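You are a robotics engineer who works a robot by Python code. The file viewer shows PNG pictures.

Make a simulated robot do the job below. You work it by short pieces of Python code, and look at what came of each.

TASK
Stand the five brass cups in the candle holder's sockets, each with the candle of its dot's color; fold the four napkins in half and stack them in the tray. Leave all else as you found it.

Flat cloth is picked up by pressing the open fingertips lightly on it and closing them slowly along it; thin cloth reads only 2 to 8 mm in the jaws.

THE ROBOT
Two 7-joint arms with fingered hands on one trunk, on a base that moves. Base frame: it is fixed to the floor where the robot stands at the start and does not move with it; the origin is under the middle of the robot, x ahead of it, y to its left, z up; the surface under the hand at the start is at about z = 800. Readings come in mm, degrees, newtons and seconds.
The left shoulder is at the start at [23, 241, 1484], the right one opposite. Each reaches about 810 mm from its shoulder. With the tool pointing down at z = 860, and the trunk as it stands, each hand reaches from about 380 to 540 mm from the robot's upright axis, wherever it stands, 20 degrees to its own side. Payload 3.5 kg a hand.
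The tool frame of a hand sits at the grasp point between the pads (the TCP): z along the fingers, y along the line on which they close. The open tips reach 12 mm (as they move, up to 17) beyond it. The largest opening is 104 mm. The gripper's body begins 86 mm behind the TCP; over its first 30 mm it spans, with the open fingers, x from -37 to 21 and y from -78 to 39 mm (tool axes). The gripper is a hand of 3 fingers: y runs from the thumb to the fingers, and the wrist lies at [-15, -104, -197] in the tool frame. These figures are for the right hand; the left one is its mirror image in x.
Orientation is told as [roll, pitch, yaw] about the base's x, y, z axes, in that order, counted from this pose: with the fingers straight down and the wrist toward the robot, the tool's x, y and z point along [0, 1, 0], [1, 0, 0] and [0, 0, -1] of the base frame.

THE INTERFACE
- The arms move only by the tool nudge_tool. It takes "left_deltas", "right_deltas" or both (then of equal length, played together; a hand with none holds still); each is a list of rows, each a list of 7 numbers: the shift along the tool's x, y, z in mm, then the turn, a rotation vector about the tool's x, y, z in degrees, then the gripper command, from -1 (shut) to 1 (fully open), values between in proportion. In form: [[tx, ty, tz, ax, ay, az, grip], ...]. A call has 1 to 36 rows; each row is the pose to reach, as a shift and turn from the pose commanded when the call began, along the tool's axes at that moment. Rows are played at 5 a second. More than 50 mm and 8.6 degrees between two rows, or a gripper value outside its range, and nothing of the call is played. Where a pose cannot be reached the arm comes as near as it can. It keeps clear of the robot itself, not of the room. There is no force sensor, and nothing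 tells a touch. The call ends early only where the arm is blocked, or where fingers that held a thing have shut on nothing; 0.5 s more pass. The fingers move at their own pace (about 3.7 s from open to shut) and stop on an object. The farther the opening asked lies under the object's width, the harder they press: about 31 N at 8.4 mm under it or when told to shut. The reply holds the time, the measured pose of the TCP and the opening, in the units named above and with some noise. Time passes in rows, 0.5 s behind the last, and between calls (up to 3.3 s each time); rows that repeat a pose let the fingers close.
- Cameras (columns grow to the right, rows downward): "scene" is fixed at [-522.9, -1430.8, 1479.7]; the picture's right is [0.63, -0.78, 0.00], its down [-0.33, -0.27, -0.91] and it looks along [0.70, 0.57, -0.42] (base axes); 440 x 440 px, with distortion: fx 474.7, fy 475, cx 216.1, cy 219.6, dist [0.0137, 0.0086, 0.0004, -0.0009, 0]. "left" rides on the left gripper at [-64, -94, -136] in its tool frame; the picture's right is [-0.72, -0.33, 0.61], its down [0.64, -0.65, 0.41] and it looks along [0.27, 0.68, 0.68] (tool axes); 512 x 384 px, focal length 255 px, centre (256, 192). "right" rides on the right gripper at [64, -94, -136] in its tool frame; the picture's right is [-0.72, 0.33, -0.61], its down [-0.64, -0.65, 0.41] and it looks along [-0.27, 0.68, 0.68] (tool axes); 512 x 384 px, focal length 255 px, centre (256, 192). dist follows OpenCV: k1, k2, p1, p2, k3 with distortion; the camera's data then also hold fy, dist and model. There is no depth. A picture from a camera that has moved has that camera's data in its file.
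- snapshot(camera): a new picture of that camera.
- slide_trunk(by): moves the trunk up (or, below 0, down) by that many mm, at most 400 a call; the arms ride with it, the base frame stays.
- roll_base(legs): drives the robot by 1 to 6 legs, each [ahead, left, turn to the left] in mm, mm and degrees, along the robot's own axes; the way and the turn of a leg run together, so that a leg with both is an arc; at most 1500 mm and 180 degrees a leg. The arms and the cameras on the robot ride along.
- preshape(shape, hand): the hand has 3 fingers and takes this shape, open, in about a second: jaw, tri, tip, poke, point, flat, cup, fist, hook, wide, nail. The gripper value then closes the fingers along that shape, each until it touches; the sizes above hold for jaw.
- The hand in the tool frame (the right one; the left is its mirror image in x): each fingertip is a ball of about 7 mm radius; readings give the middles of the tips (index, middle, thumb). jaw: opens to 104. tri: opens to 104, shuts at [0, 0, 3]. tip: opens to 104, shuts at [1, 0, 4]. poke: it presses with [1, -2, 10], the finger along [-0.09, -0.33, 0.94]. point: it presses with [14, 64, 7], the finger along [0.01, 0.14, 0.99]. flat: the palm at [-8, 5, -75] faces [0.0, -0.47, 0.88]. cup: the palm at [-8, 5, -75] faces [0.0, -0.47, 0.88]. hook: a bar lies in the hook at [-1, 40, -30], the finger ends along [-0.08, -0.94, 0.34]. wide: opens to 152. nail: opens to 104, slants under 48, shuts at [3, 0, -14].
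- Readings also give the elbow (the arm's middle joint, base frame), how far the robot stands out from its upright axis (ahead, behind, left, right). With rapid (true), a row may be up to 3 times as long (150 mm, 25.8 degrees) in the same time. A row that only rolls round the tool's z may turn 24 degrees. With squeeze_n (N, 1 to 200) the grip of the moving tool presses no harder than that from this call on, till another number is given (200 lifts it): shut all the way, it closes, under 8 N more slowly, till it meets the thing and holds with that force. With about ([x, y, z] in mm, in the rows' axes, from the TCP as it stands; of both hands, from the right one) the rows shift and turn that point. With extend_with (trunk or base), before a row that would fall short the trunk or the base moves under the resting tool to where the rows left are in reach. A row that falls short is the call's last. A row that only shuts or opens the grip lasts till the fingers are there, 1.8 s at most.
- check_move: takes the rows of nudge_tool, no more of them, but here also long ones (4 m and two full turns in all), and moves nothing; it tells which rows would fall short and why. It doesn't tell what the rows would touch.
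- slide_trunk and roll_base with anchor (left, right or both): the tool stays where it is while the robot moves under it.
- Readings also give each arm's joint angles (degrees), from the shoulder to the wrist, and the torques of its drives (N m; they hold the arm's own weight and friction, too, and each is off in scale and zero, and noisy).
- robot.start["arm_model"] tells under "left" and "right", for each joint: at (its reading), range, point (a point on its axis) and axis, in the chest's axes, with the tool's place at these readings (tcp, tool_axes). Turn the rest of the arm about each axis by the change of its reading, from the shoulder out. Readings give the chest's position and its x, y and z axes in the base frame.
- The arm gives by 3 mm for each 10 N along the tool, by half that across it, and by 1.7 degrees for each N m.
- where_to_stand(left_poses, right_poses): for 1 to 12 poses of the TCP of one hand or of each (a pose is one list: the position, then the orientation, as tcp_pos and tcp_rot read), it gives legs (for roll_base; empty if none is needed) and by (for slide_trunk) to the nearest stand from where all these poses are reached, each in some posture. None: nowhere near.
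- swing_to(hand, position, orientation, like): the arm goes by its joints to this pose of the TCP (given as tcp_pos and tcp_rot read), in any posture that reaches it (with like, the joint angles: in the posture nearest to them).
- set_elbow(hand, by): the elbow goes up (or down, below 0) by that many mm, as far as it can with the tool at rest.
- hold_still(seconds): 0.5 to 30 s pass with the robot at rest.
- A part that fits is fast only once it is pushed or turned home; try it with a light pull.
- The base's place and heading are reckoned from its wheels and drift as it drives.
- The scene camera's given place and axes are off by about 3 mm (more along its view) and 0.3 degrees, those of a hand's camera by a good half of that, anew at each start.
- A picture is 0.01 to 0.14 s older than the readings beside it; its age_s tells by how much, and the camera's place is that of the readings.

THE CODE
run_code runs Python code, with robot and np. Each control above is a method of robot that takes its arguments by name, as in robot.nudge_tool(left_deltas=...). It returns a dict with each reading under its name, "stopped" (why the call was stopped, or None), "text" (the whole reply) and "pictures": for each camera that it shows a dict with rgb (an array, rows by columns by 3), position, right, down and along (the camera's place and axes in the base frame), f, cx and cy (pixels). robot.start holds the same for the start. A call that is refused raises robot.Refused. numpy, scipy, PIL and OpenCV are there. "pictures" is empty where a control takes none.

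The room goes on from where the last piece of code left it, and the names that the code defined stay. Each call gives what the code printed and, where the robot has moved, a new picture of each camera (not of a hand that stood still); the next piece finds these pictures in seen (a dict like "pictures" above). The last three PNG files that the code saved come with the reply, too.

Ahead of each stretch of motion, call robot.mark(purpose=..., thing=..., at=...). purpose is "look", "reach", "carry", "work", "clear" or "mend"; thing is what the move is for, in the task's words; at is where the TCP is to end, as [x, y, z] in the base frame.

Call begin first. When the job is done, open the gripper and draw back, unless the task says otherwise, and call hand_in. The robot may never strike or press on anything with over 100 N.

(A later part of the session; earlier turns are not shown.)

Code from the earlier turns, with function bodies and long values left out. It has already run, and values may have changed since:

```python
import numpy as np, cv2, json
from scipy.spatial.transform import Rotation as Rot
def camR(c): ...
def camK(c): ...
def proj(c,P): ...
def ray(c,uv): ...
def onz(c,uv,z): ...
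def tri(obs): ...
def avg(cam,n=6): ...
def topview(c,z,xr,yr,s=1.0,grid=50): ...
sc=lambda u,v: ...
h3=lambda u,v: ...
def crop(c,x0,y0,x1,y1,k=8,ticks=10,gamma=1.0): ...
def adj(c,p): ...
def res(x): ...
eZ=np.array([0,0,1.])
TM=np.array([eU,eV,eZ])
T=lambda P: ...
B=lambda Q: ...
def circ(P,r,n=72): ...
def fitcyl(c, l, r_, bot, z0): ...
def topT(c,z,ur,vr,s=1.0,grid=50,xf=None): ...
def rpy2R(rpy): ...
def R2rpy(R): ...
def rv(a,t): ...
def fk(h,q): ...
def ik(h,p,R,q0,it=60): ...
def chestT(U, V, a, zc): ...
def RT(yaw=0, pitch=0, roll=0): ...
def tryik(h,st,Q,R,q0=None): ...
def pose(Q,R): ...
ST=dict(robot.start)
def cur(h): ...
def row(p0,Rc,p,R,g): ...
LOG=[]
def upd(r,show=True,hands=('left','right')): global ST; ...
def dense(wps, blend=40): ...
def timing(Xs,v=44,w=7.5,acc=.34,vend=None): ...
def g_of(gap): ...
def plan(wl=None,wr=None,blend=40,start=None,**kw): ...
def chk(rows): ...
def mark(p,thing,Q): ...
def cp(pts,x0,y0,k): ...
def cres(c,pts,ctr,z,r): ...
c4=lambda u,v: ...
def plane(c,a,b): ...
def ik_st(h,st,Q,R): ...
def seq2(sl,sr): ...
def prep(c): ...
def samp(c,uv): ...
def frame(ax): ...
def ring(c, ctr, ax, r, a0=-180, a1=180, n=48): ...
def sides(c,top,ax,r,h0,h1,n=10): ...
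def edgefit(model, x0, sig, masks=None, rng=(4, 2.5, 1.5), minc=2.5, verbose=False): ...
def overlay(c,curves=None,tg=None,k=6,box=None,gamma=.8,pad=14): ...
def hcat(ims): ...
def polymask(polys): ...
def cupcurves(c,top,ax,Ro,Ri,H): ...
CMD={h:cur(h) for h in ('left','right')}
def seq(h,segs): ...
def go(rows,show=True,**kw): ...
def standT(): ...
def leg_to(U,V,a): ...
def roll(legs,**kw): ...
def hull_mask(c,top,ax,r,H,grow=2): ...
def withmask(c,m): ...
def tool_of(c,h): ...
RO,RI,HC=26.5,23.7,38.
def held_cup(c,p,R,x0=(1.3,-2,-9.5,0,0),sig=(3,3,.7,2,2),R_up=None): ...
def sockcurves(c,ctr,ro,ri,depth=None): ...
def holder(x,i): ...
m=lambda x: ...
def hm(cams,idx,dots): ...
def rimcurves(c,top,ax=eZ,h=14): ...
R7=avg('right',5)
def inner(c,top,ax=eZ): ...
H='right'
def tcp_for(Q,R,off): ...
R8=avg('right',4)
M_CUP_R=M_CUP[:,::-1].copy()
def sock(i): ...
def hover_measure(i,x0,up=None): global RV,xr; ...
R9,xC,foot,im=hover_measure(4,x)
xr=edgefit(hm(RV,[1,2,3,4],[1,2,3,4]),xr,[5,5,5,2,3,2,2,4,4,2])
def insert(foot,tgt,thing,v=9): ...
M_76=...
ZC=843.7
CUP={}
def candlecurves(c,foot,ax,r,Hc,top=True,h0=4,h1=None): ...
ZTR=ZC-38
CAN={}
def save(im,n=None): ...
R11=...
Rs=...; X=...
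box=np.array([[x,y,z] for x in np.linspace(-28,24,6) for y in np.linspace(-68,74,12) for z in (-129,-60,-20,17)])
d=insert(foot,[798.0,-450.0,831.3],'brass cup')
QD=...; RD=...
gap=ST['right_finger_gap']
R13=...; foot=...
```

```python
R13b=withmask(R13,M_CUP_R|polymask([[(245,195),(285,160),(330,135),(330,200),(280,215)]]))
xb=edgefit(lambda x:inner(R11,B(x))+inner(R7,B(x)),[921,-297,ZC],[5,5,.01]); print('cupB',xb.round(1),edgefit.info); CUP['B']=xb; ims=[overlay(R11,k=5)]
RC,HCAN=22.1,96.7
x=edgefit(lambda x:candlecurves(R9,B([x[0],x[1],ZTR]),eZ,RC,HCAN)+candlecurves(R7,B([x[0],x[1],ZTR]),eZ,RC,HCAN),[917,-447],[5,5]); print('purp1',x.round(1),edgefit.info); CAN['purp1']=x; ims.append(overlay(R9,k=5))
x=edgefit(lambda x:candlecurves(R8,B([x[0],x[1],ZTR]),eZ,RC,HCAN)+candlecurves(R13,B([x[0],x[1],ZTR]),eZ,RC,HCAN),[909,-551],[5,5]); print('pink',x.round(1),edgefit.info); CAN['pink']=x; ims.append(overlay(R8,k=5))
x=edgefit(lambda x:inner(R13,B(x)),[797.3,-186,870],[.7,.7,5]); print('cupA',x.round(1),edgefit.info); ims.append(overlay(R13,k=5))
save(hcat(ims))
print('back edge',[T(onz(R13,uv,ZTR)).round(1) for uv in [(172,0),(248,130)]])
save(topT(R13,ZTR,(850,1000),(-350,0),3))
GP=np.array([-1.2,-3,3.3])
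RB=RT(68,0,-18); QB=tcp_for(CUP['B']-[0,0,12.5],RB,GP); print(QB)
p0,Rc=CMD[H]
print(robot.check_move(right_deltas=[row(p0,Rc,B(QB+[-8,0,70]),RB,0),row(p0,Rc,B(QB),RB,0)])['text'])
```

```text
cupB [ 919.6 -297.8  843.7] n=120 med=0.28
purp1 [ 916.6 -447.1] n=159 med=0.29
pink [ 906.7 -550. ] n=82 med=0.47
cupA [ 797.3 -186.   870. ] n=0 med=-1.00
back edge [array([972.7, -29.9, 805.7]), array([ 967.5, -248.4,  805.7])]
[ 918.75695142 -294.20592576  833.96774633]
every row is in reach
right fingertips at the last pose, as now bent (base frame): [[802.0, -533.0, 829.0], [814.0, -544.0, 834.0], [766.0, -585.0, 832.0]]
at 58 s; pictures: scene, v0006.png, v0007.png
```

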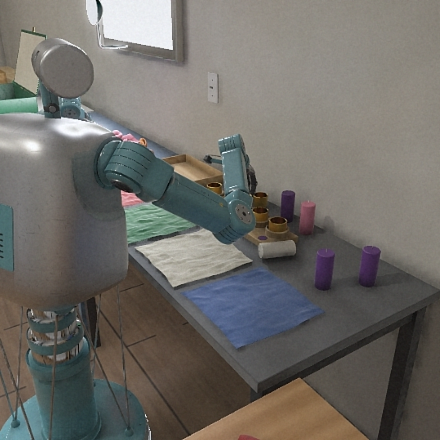

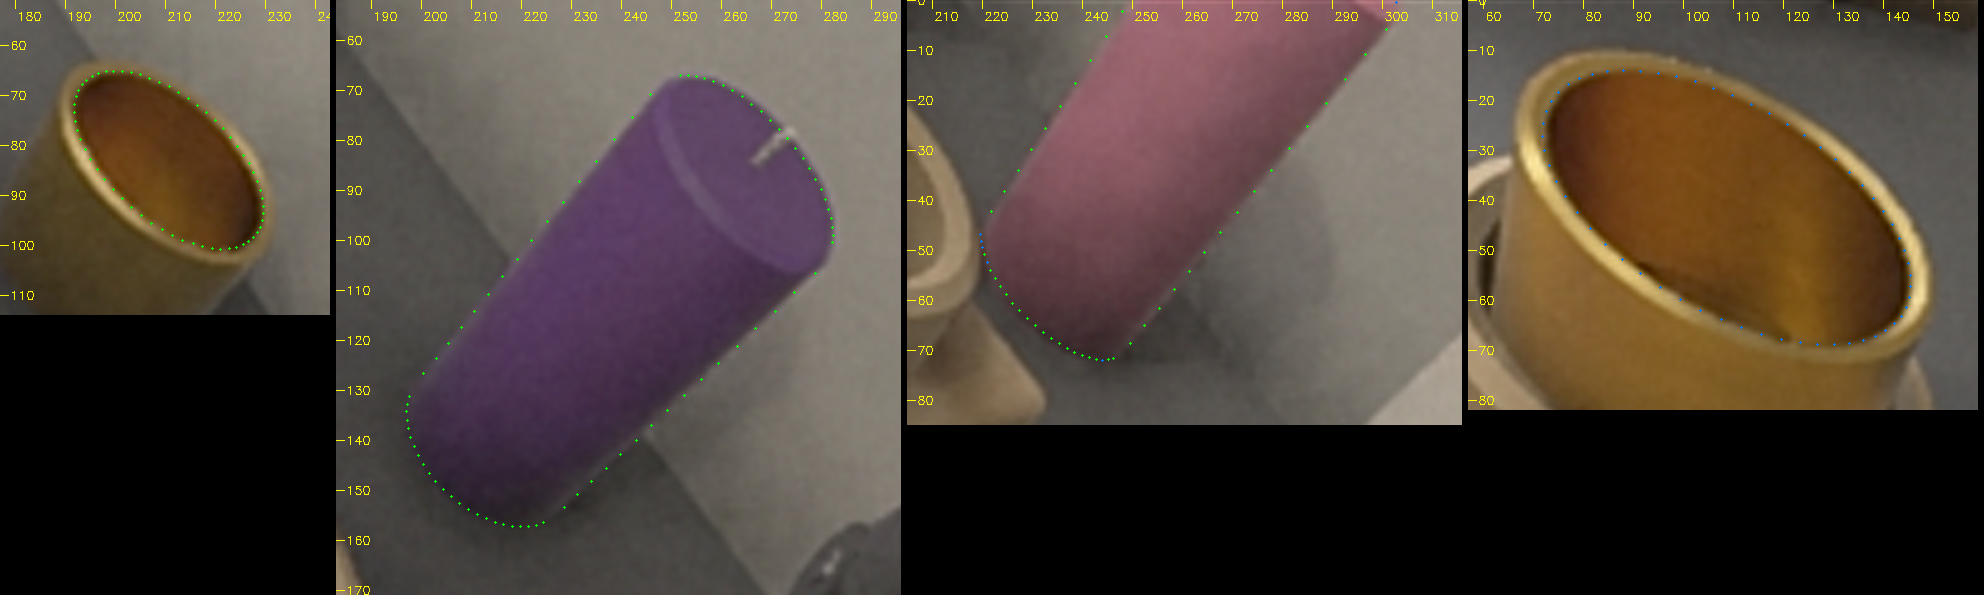

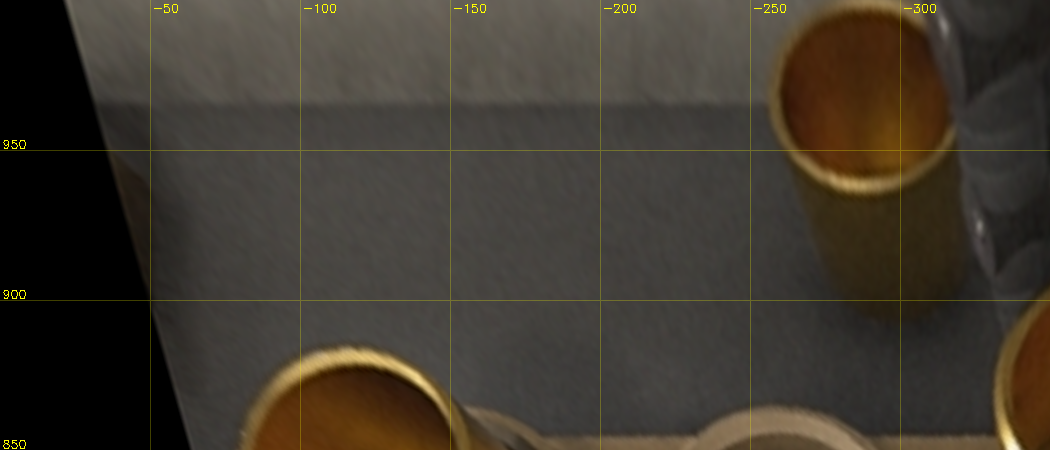

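```python
d=insert(foot,[797.5,-362.1,831.0],'brass cup')
if d[2]<3:
    Q0=T(CMD[H][0]); Rg=CMD[H][1]
    mark('reach','brass cup',QB)
    rows=seq(H,[('g',g_of(68)),('m',[(Q0+[0,0,75],Rg,g_of(72)),(QB+[-8,0,90],RB,g_of(72)),(QB,RB,g_of(70))],dict(blend=[40,45],v=36,vend=.1))])
    go(rows)
    R14=avg('right',3); R14['mask']=M_76
    x=edgefit(lambda x:inner(R14,B(x)),CUP['B'],[5,5,.01]); print(x.round(1),edgefit.info,CUP['B']); save(overlay(R14,k=6,pad=40))
```

```text
right T [ 801.9 -359.4  860. ] roll,pitch,yaw(T) [-0.2  0.1 24.8] gap 44.5 q [50.3, 34.3, -28.4, 99.9, 29.7, -85.7, 30.8] elbow [ 565. -627.  947.]
t 59.8 base [17.1, -417.9, 9.6] chest [85.1, -407.9, 1133.7]
   meas-cmd [0.6 0.4 1.3] [-0.1 -0.2 -0.2]
right T [ 918.8 -294.6  833.8] roll,pitch,yaw(T) [-17.9   0.1  67.9] gap 71.8 q [71.4, 20.7, -36.7, 49.1, 47.7, -58.1, -37.2] elbow [ 606. -531. 1007.]
t 64.5 base [17.0, -417.9, 9.6] chest [84.9, -408.0, 1133.7]
   meas-cmd [ 0.  -0.4 -0.2] [ 0.1  0.1 -0.1]
[ 918.1 -300.2  843.7] n=28 med=0.26 [ 919.63679811 -297.79701113  843.70008021]
at 65 s; pictures: scene, right, v0008.png
```

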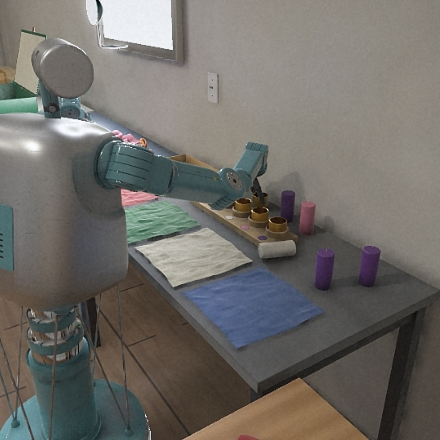

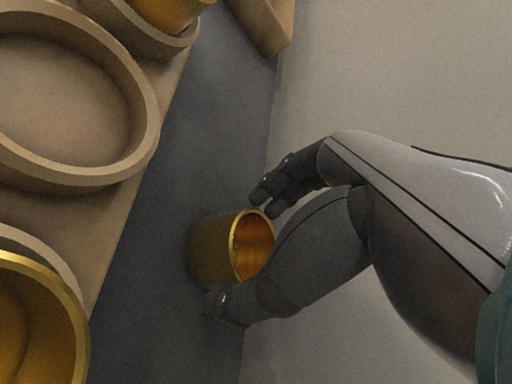

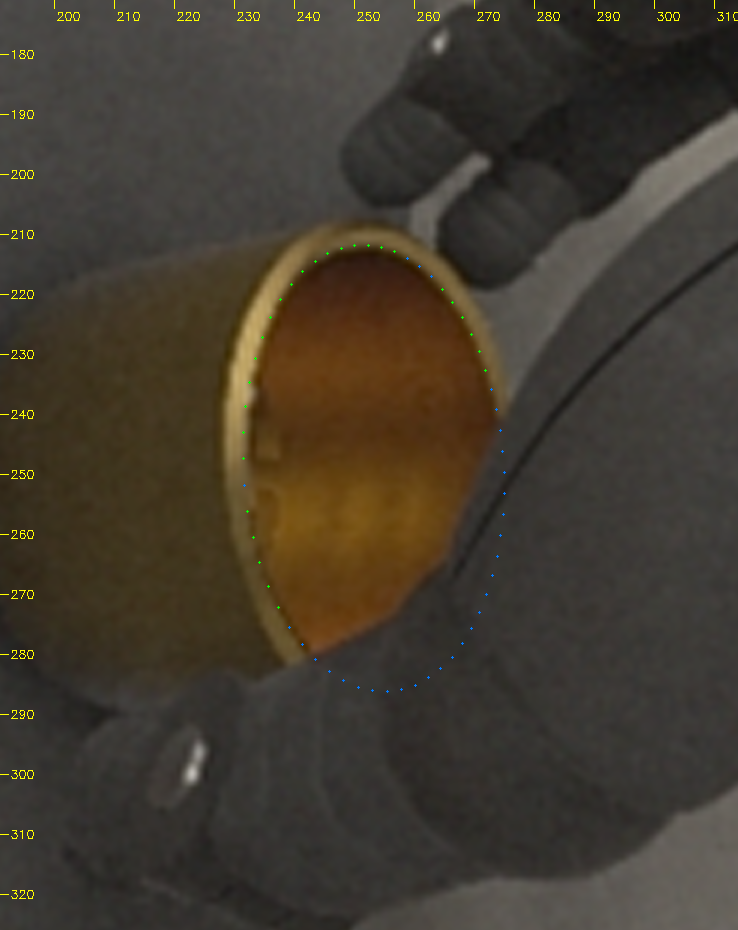

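```python
go(seq(H,[('g',-1)]),squeeze_n=12)
gap=ST['right_finger_gap']
R15=avg('right',3); R15['mask']=M_CUP_R; P=cur(H); upB=P[1].T@eZ
x0=np.r_[P[1].T@(B([918.5,-299,ZC])-P[0]),0,0]
xB,top,ax=held_cup(R15,*P,x0=x0,sig=(2,3,1,2,2),R_up=upB); print(xB.round(2),edgefit.info,T(top).round(1),T(ax).round(3)); save(overlay(R15,k=6,pad=20))
if 42<gap<52 and T(ax)[2]>.997:
    footT=P[1].T@(top-ax*HC-P[0]); Rg=RT(48,0,-18); Q=tcp_for(sock(1)+[-.5,-.5,10],Rg,footT)
    mark('carry','brass cup',Q-[0,0,21])
    go(seq(H,[('m',[(QB+[-3,0,88],RB,-1),(Q+[0,0,45],Rg,-1),(Q,Rg,-1)],dict(v=36,vend=.13,blend=[35,30]))]))
    R16,xB2,foot,im=hover_measure(1,xB,upB)
    R16['mask']|=hull_mask(R16,sock(2)@TM+[0,0,27],eZ,RO,27)|hull_mask(R16,sock(0)@TM+[0,0,27],eZ,RO,27)
    x9=edgefit(hm([R16],[0,1],[0,1]),xr,[5,5,.01,.1,.1,.3,.3,.3,.3,2]); print(x9.round(2),edgefit.info,T(holder(x9,1)),sock(1))
    save(hcat([im,overlay(R16,k=3.5)]))
```

```text
right T [ 919.2 -294.2  833.9] roll,pitch,yaw(T) [-17.9   0.1  67.9] gap 45.5 q [71.5, 20.7, -36.7, 48.9, 47.7, -58.0, -37.3] elbow [ 606. -530. 1008.]
t 66.3 base [17.1, -417.9, 9.6] chest [85.1, -407.9, 1133.7]
   meas-cmd [ 0.4 -0.  -0.1] [ 0.1  0.1 -0.1]
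[-4.41 -5.21 -8.58  0.43  0.08] n=71 med=0.45 [ 918.7 -299.7  843.4] [0.004 0.006 1.   ]
right T [ 800.5 -268.8  882.1] roll,pitch,yaw(T) [-18.1   0.2  48.1] gap 44.5 q [63.4, 24.0, -43.1, 91.4, 24.9, -84.4, 12.2] elbow [ 590. -554.  973.]
t 69.0 base [17.0, -417.9, 9.6] chest [85.4, -407.9, 1133.2]
   meas-cmd [0.6 0.2 0.3] [ 0.1 -0.2  0.1]
in hand [-5.33 -5.9  -8.51  0.59  1.48] n=72 med=0.26 axis [ 0.022 -0.009  1.   ] foot [ 797.47 -274.54  853.84]
[ 7.9613e+02 -1.8687e+02  8.4329e+02  1.9000e-01  8.7620e+01  3.5820e+01
  2.8650e+01 -5.5460e+01 -1.7940e+01  1.4360e+01] n=177 med=0.22 [ 796.42851188 -274.49333171  843.29483126] [ 797.81578755 -273.71500972  843.29507576]
at 69 s; pictures: scene, right, v0009.png, v0010.png
```

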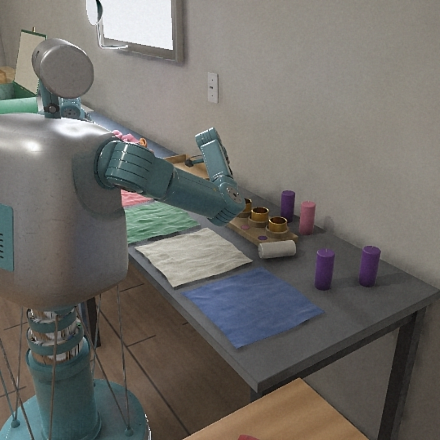

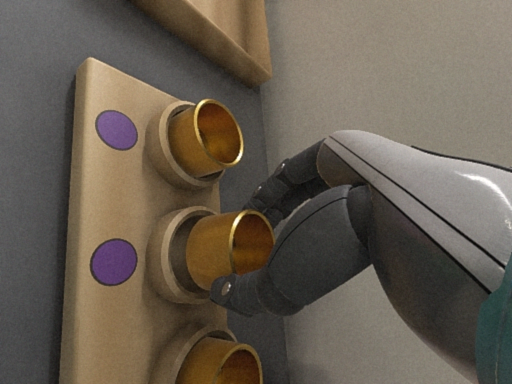

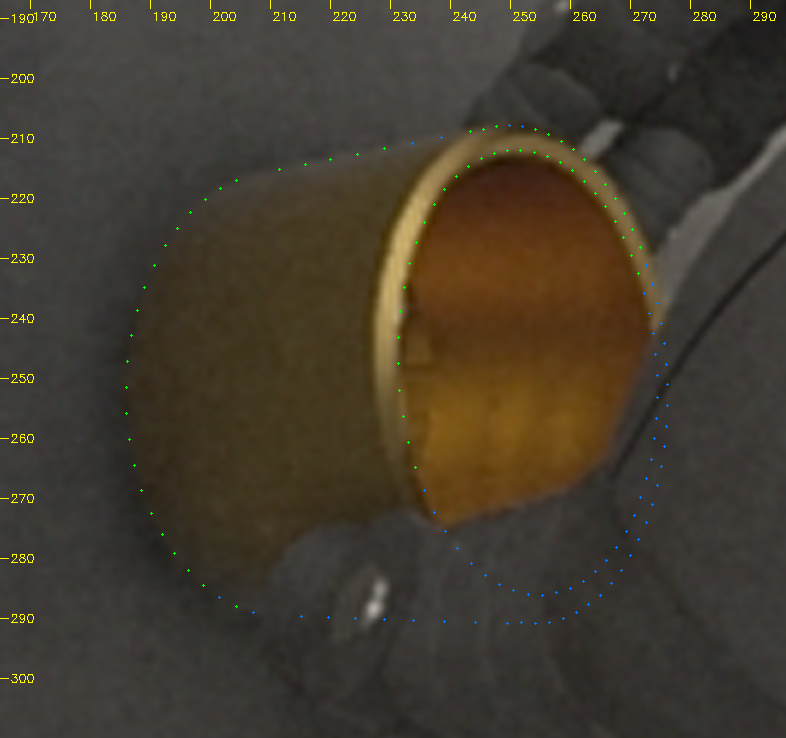

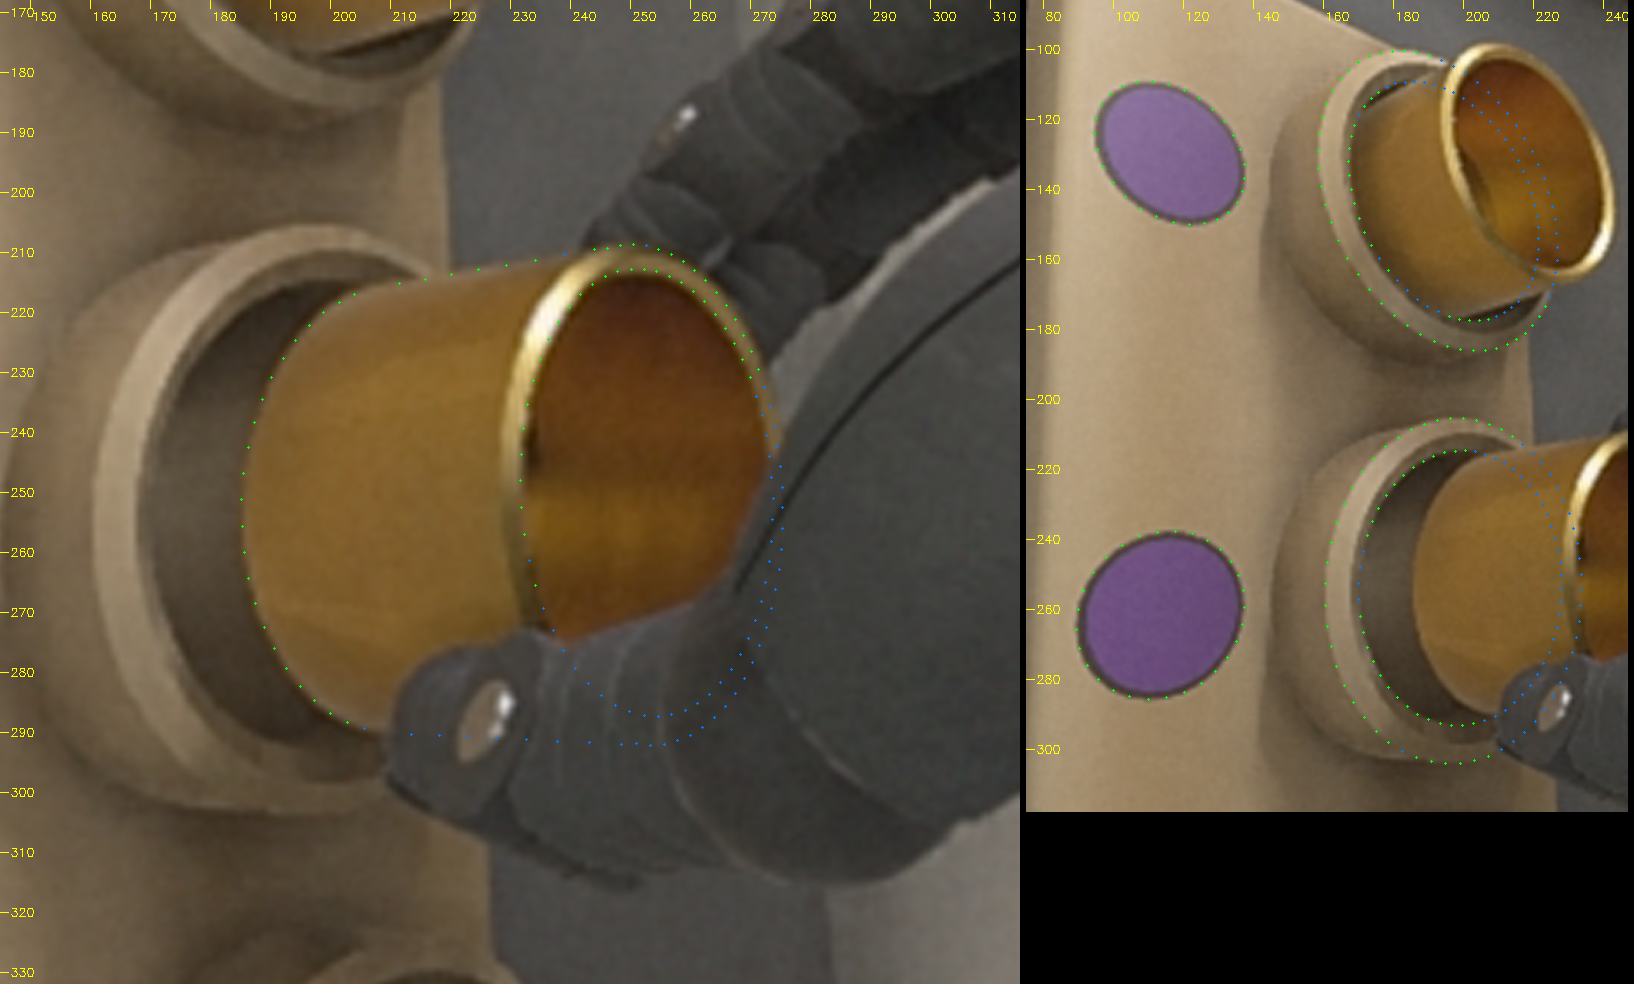

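```python
d=insert(foot,[796.6,-274.4,831.2],'brass cup')
GPC=np.array([-1.3,-3,3.3]); ZG=ZTR+69
if d[2]<3:
    Q0=T(CMD[H][0]); Rg=CMD[H][1]
    RP=RT(64,0,-15); QP=tcp_for([915.6,-448.5,ZG],RP,GPC)
    mark('reach','purple candle',QP)
    rows=seq(H,[('g',g_of(66)),('m',[(Q0+[0,0,95],Rg,g_of(68)),(QP+[-5,0,85],RP,g_of(68)),(QP,RP,g_of(66))],dict(blend=[50,35],v=38,vend=.1))])
    go(rows)
    R17=avg('right',3); R17['mask']=M_76
    x=edgefit(lambda x:candlecurves(R17,B([x[0],x[1],ZTR]),eZ,RC,HCAN),CAN['purp1'][:2],[5,5]); print(x.round(1),edgefit.info); save(overlay(R17,k=6,pad=40))
```

```text
right T [ 799.4 -268.8  860. ] roll,pitch,yaw(T) [-18.1   0.2  48. ] gap 44.6 q [61.2, 24.0, -43.7, 90.6, 23.3, -81.7, 12.7] elbow [ 584. -558.  963.]
t 70.4 base [17.1, -417.9, 9.6] chest [85.3, -407.9, 1133.3]
   meas-cmd [0.4 0.1 0.9] [ 0.1 -0.2 -0. ]
right T [ 914.8 -444.5  877.7] roll,pitch,yaw(T) [-14.9   0.1  63.8] gap 67.1 q [62.1, 40.7, -25.3, 69.2, 57.2, -70.2, -37.6] elbow [ 595. -644. 1000.]
t 74.9 base [17.1, -417.9, 9.6] chest [85.3, -407.9, 1133.2]
   meas-cmd [-0.2  0.4  0.1] [ 0.1  0.  -0.2]
[ 915.8 -448.7] n=46 med=0.26
at 75 s; pictures: scene, right, v0011.png
```

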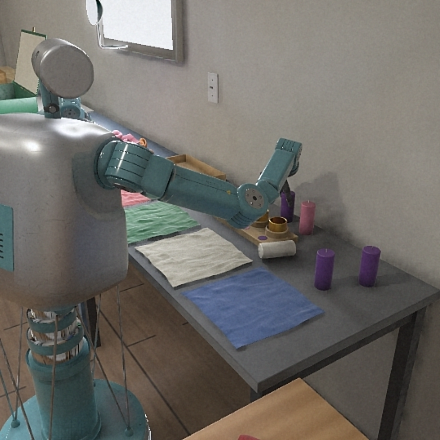

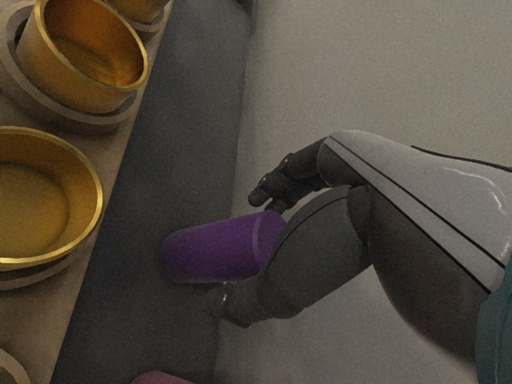

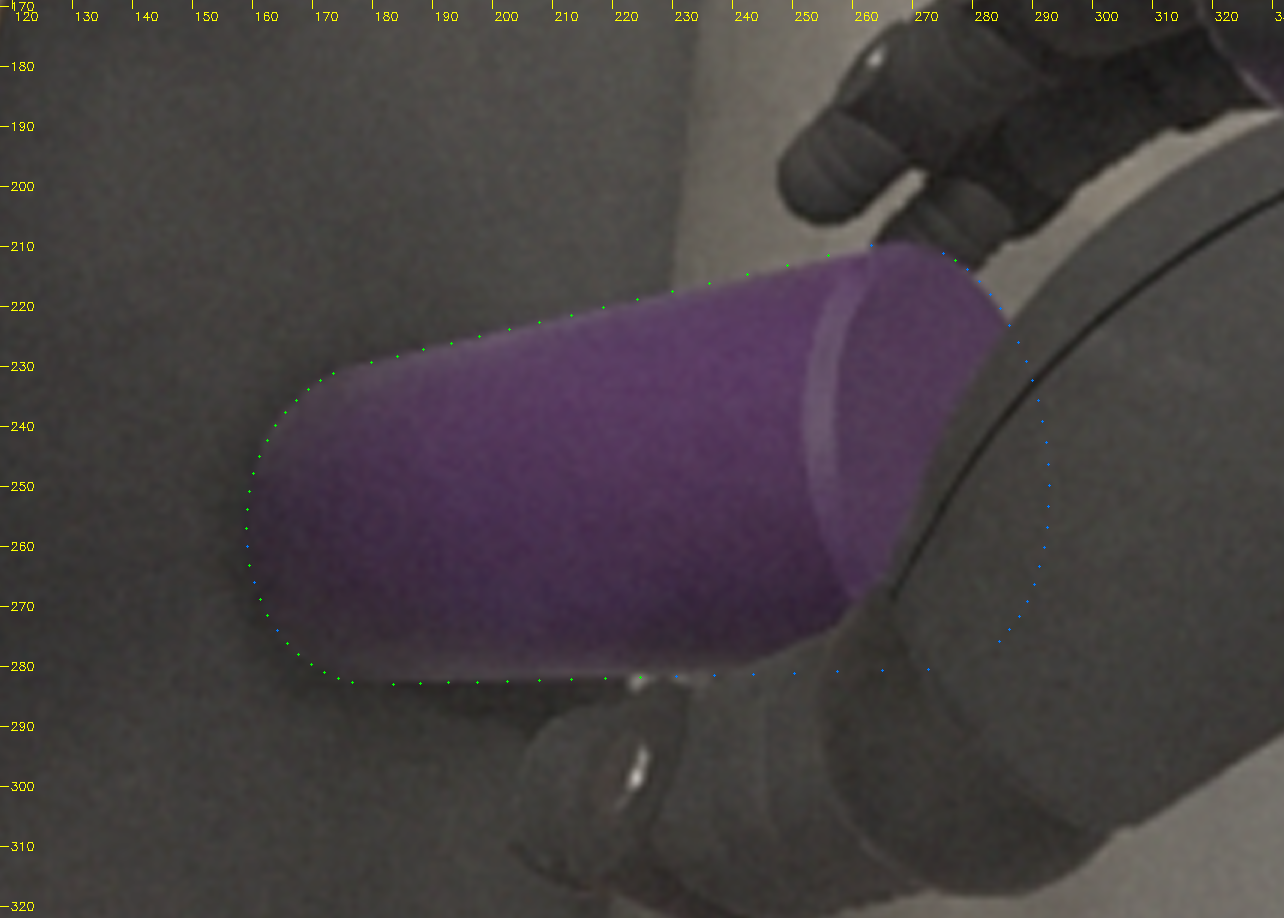

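```python
M_CAN=polymask([[(512,170),(362,128),(327,132),(312,165),(327,190),(297,205),(277,232),(264,262),(240,266),(218,266),(210,285),(217,298),(246,311),(285,316),(362,270),(460,384),(512,384)]])
def held_candle(c,p,R,x0,up,sig=(3,3,.6,2.5,2.5)):
    # x: foot offset in a tool-fixed frame whose z is 'up', and two tilts
    a,b,u=frame(np.array(up,float)); F=np.array([a,b,u]).T
    def geo(x): return p+R@F@x[:3], R@F@Rot.from_rotvec(np.radians([x[3],x[4],0])).apply([0,0,1.])
    def m(x):
        ft,ax=geo(x); return candlecurves(c,ft,ax,RC,HCAN)+[(c,ring(c,ft+ax*HCAN,ax,RC-2.2,-100,100,20))][:0]
    x=edgefit(m,x0,sig); return (x,)+geo(x)
def candle_x0(P,foot,up):
    a,b,u=frame(np.array(up,float)); F=np.array([a,b,u]).T; return np.r_[F.T@P[1].T@(foot-P[0]),0,0]
def grip_candle(Qc):
    go(seq(H,[('g',-1)]),squeeze_n=12)
    c=avg('right',4); c['mask']=M_CAN; P=cur(H); up=P[1].T@eZ
    x,ft,ax=held_candle(c,*P,candle_x0(P,B([Qc[0],Qc[1],ZTR]),up),up); print('grasp',x.round(2),edgefit.info,T(ft).round(1),T(ax).round(3))
    return x,up,P[1].T@(ft-P[0]),T(ax),overlay(c,k=5,pad=20)
xg,up,footT,axT,im=grip_candle([915.8,-448.7]); save(im)
x=edgefit(lambda x:inner(R16,B(x)),[796.3,-186.5,869.5],[1,1,5]); print('cupA',x.round(1),edgefit.info)
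ZR=870.
if 33<ST['right_finger_gap']<44 and axT[2]>.998:
    Rg=RT(42,0,-15); Q=tcp_for([796.3,-186.5,ZR+10],Rg,footT); p=T(CMD[H][0])
    mark('carry','purple candle',Q-[0,0,46])
    go(seq(H,[('m',[(p+[-3,0,105],RP,-1),(Q+[0,0,32],Rg,-1),(Q,Rg,-1)],dict(v=40,vend=.13,blend=[35,28]))]))
    R18=avg('right',5); R18['mask']=M_CAN; P=cur(H)
    xh_,ft,ax=held_candle(R18,*P,xg,up); print('hover',xh_.round(2),edgefit.info,T(ft).round(2),T(ax).round(3)); im=overlay(R18,k=5,pad=45)
    R18s=withmask(R18,M_CAN|hull_mask(R18,ft+ax*HCAN,ax,RC,HCAN))
    x=edgefit(lambda x:inner(R18s,B(x))+inner(R16,B(x))+inner(withmask(R13,M_CUP_R),B(x)),[796.3,-186.5,869.5],[3,3,5]); print('cupA 3 views',x.round(1),edgefit.info)
    x=edgefit(lambda x:inner(R18s,B(x)),x,[3,3,.01]); print('cupA',x.round(1),edgefit.info)
    save(hcat([im,overlay(R18s,k=7)]))
```

```text
right T [ 914.8 -444.7  878.1] roll,pitch,yaw(T) [-15.    0.2  63.8] gap 36.5 q [62.1, 40.8, -25.3, 69.3, 57.2, -70.2, -37.6] elbow [ 595. -644. 1000.]
t 77.0 base [17.0, -417.9, 9.6] chest [85.2, -407.9, 1133.2]
   meas-cmd [-0.2  0.2  0.5] [ 0.2 -0.1 -0.2]
grasp [  2.    -5.33 -72.5   -0.16   0.6 ] n=46 med=0.21 [ 914.2 -450.4  805.6] [ 0.011 -0.002  1.   ]
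cupA [ 796.3 -186.5  869.5] n=0 med=-1.00
right T [ 800.  -181.4  952.5] roll,pitch,yaw(T) [-15.    0.1  42.2] gap 35.8 q [78.7, 8.5, -45.4, 72.1, 23.5, -89.1, 17.7] elbow [ 597. -460. 1033.]
t 80.6 base [17.0, -417.9, 9.6] chest [85.3, -407.9, 1133.3]
   meas-cmd [ 0.9 -0.1  0. ] [ 0.1 -0.1  0.2]
hover [  1.91  -5.44 -72.99  -0.53   0.94] n=51 med=0.19 [ 797.15 -186.56  879.52] [ 0.019 -0.005  1.   ]
cupA 3 views [ 796.7 -187.   871. ] n=73 med=0.18
cupA [ 795.3 -185.3  871. ] n=26 med=0.33
at 81 s; pictures: scene, right, v0012.png, v0013.png
```

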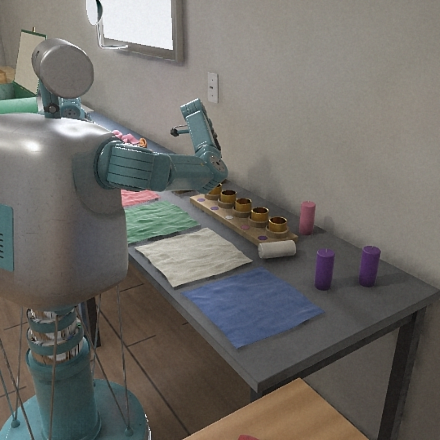

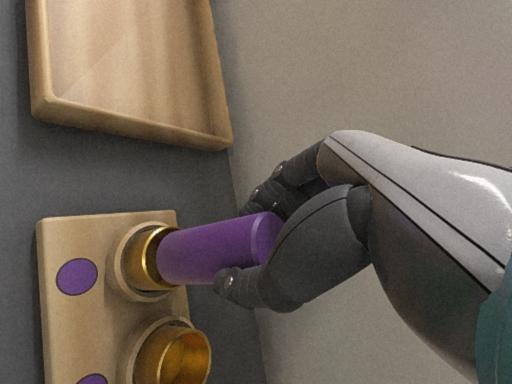

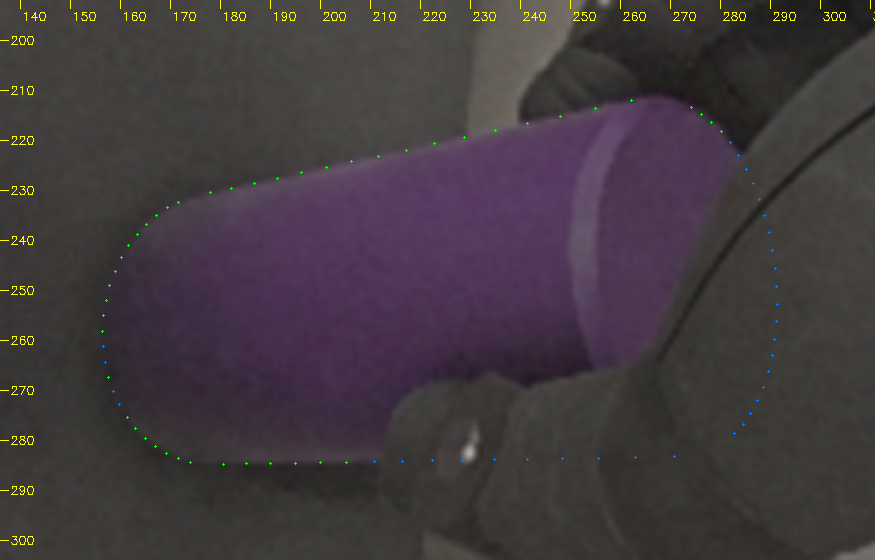

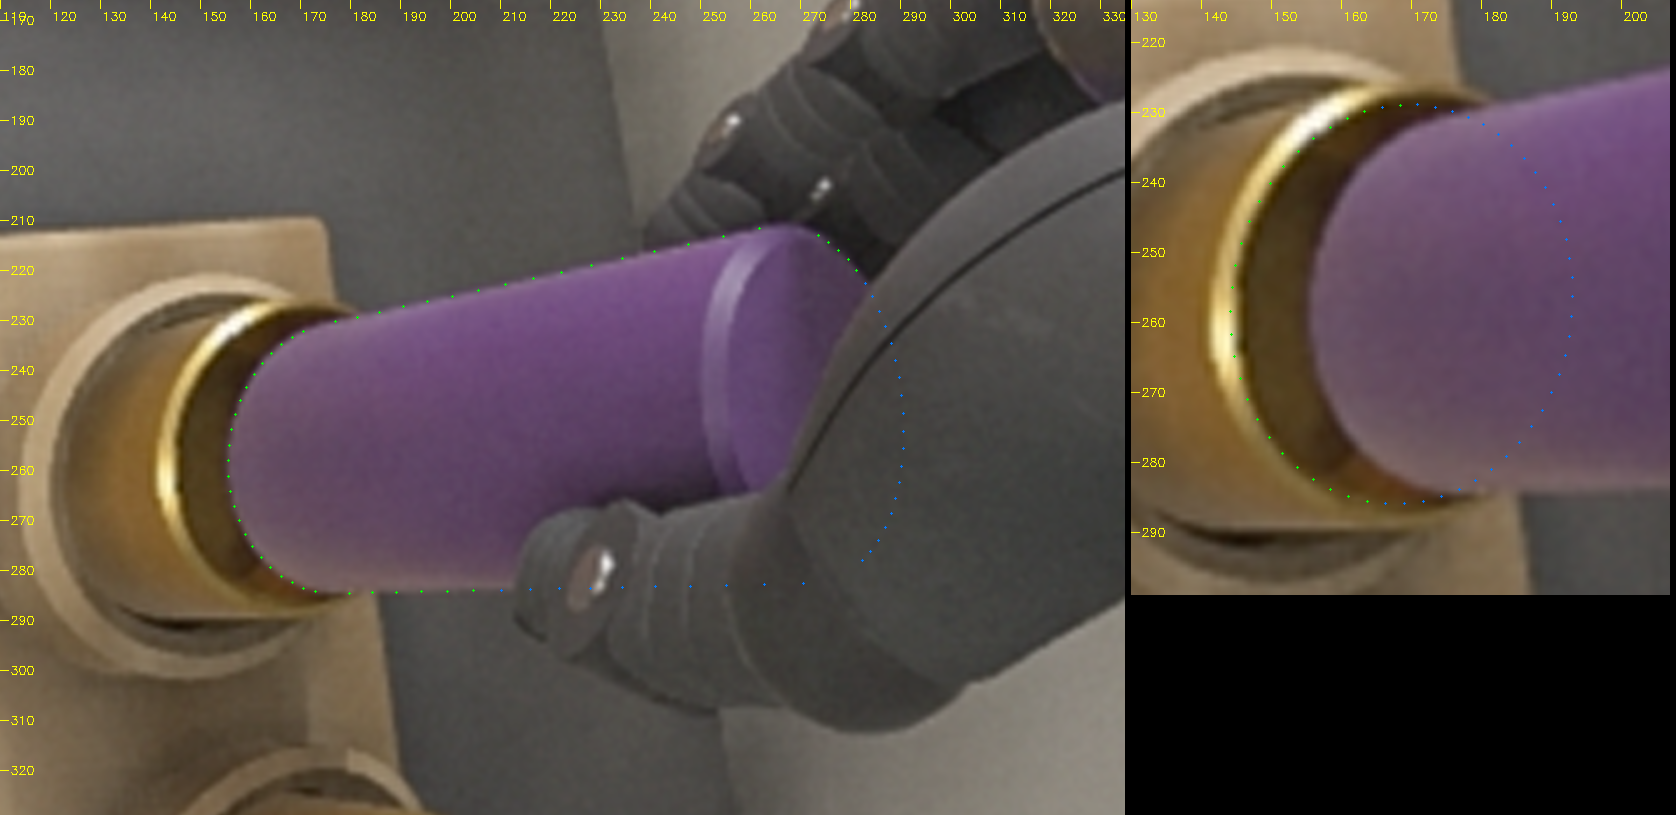

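```python
def insert_c(foot,ctr,zf,thing):
    Q0=T(CMD[H][0]); d=np.r_[np.array(ctr[:2])-foot[:2],0]; Q=Q0+d+[0,0,zf-foot[2]]; mark('carry',thing,Q); R=CMD[H][1]
    go(seq(H,[('m',[(Q0+d+[0,0,-5],R,-1),(Q,R,-1)],dict(v=10,acc=.3,vend=.25,blend=3))]))
    return T(cur(H)[0]-CMD[H][0])
d=insert_c(T(ft),[796.3,-185.5],835.5,'purple candle')
print(ST['right_joint torques'],LOG[-2]['right_joint torques'])
R19=avg('right',3); R19['mask']=M_CAN; save(crop(R19,130,190,320,330,5))
```

```text
right T [ 799.  -180.2  908.8] roll,pitch,yaw(T) [-15.    0.1  42.3] gap 36.1 q [74.2, 8.8, -46.7, 71.9, 21.2, -84.7, 18.9] elbow [ 590. -465. 1011.]
t 82.9 base [17.0, -417.9, 9.6] chest [85.3, -407.9, 1133.3]
   meas-cmd [ 0.7 -0.   0.3] [ 0.1 -0.1  0.3]
[15.35, -0.42, 4.24, 4.05, -0.51, 0.75, -0.02] [15.72, -1.18, 4.36, 3.96, -0.42, 0.7, -0.03]
at 83 s; pictures: scene, right, v0014.png
```

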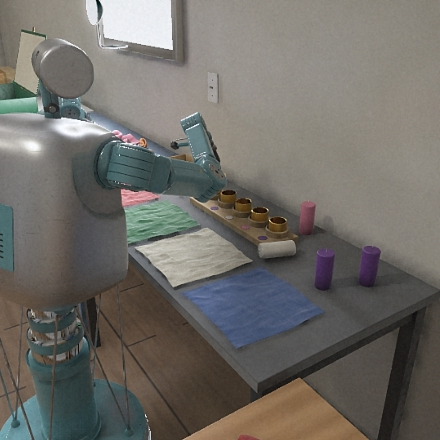

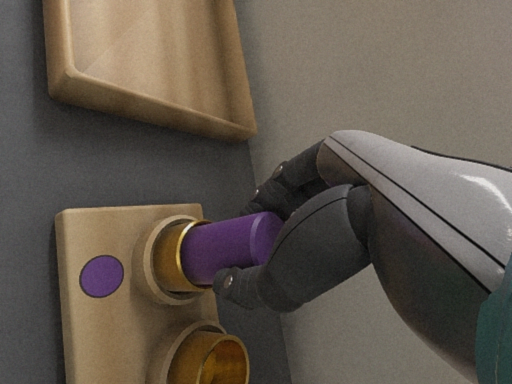

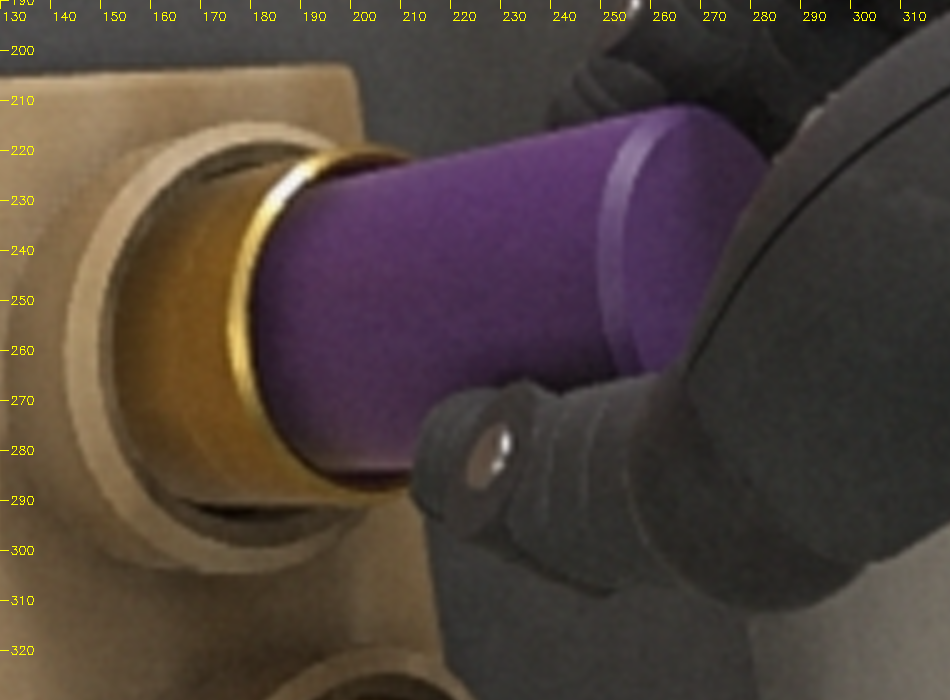

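```python
Q0=T(CMD[H][0]); Rg=CMD[H][1]
RP=RT(0); QP=tcp_for([732.0,-802.6,ZG],RP,[-1.3,-3.5,3.3])
rows=seq(H,[('m',[(Q0+[0,0,-1],Rg,g_of(48))],dict(acc=2)),('g',g_of(62)),('m',[(Q0+[-8,0,80],Rg,g_of(66)),([760,-480,975],RT(22,0,-7),g_of(68)),(QP+[0,0,85],RP,g_of(68)),(QP,RP,g_of(66))],dict(blend=[35,80,38],vend=.1))])
r=chk(rows)
if 'every row' in r['text']:
    mark('reach','purple candle',QP); go(rows)
    R20=avg('right',3); R20['mask']=M_76
    x=edgefit(lambda x:candlecurves(R20,B([x[0],x[1],ZTR]),eZ,RC,HCAN),CAN['purp2'][:2],[5,5]); print(x.round(1),edgefit.info); save(overlay(R20,k=5,pad=30))
```

```text
{'right_deltas': 26}
every row is in reach
right fingertips at the last pose, as now bent (base frame): [[482.0, -987.0, 874.0], [477.0, -1004.0, 874.0], [431.0, -977.0, 875.0]]
right T [ 735.7 -802.   878.3] roll,pitch,yaw(T) [-0.1  0.1 -0. ] gap 68.1 q [-6.8, 43.7, 57.4, 106.7, 48.7, -87.6, -0.9] elbow [ 391. -791.  933.]
t 89.2 base [17.1, -417.9, 9.6] chest [85.4, -407.9, 1132.9]
   meas-cmd [ 0.2 -0.7  0.3] [-0.1 -0.1 -0. ]
[ 731.8 -802.5] n=42 med=0.12
at 89 s; pictures: scene, right, v0015.png
```

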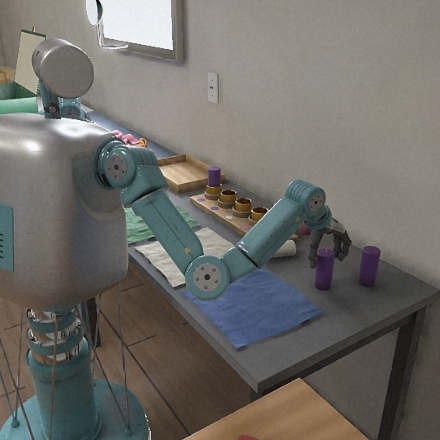

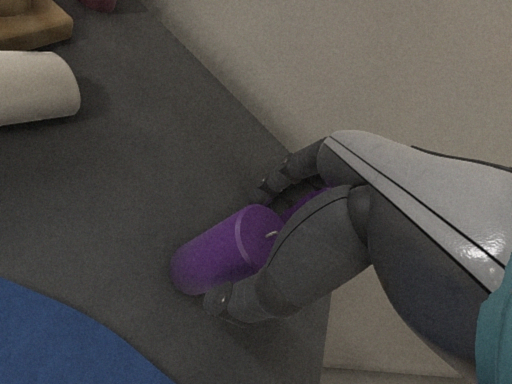

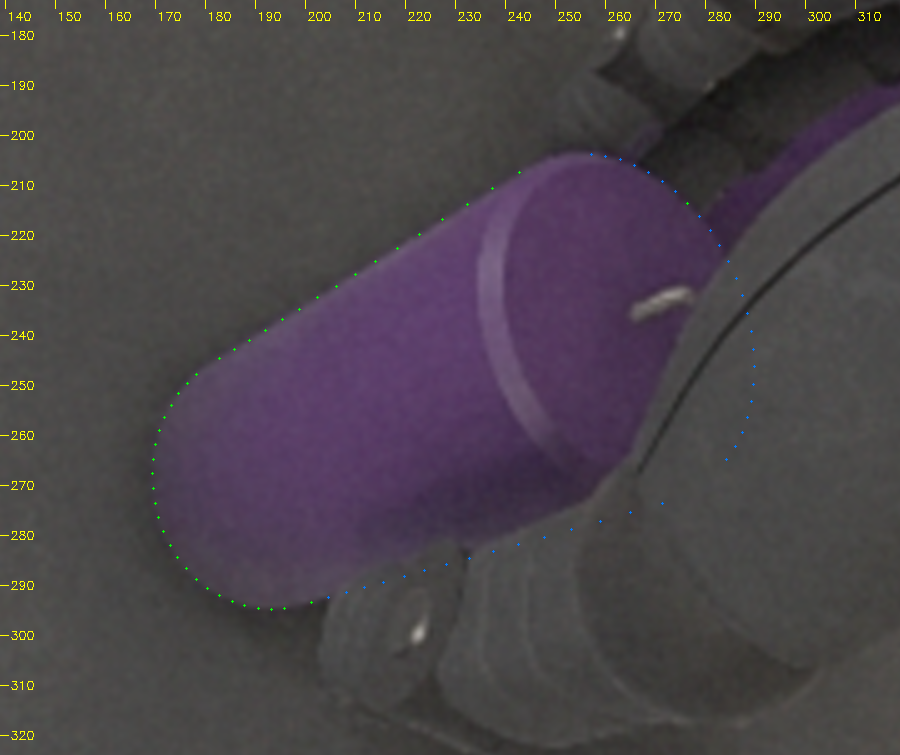

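```python
CR={}
x=edgefit(lambda x:inner(withmask(R18,M_CAN),B(x))+inner(R19,B(x)),[796.5,-274.5,ZR],[3,3,.01]); print('cup2',x.round(1),edgefit.info); CR[1]=x
def hover_candle(xg,up,ctr):
    c=avg('right',5); c['mask']=M_CAN; P=cur(H)
    xh_,ft,ax=held_candle(c,*P,xg,up); print('hover',xh_.round(2),edgefit.info,'foot',T(ft).round(2),T(ax).round(3)); im=overlay(c,k=5,pad=45)
    cs=withmask(c,M_CAN|hull_mask(c,ft+ax*HCAN,ax,RC,HCAN))
    x=edgefit(lambda x:inner(cs,B(x)),[ctr[0],ctr[1],ZR],[3,3,.01]); print('cup',x.round(1),edgefit.info)
    save(hcat([im,overlay(cs,k=7)])); return c,T(ft),T(ax),x
xg,up,footT,axT,im=grip_candle([731.8,-802.5])
if 33<ST['right_finger_gap']<44 and axT[2]>.998:
    Rg=RT(26); Q=tcp_for([CR[1][0],CR[1][1],ZR+10],Rg,footT); p=T(CMD[H][0])
    mark('carry','purple candle',Q-[0,0,45])
    go(seq(H,[('m',[(p+[0,0,75],RP,-1),([745,-560,975],RT(12),-1),(Q+[0,0,30],Rg,-1),(Q,Rg,-1)],dict(vend=.12,blend=[50,80,27]))]))
    R21,foot,axT,ctr=hover_candle(xg,up,CR[1])
```

```text
cup2 [ 797.1 -273.5  870. ] n=71 med=0.27
right T [ 735.7 -801.8  878.3] roll,pitch,yaw(T) [-0.1  0.1  0.1] gap 36.1 q [-6.8, 43.7, 57.4, 106.7, 48.7, -87.6, -0.9] elbow [ 392. -792.  933.]
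t 91.2 base [17.0, -417.9, 9.6] chest [85.3, -407.9, 1132.9]
   meas-cmd [ 0.2 -0.5  0.3] [-0.1 -0.1  0.1]
grasp [  0.83  -3.94 -72.64  -0.29   0.22] n=53 med=0.21 [ 731.7 -802.6  805.7] [ 0.005 -0.004  1.   ]
right T [ 801.1 -271.2  952.4] roll,pitch,yaw(T) [-0.1 -0.  25.9] gap 35.1 q [72.6, 25.5, -40.8, 90.1, 34.0, -93.8, 37.0] elbow [ 611. -553. 1014.]
t 95.6 base [17.0, -417.9, 9.6] chest [85.5, -407.9, 1132.7]
   meas-cmd [ 0.7 -0.1 -0.2] [-0.1 -0.  -0.1]
hover [ -0.94  -4.62 -72.73  -0.39   0.93] n=53 med=0.03 foot [ 796.41 -272.39  879.68] [ 0.015 -0.011  1.   ]
cup [ 797.4 -273.4  870. ] n=20 med=0.23
at 96 s; pictures: scene, right, v0016.png
```

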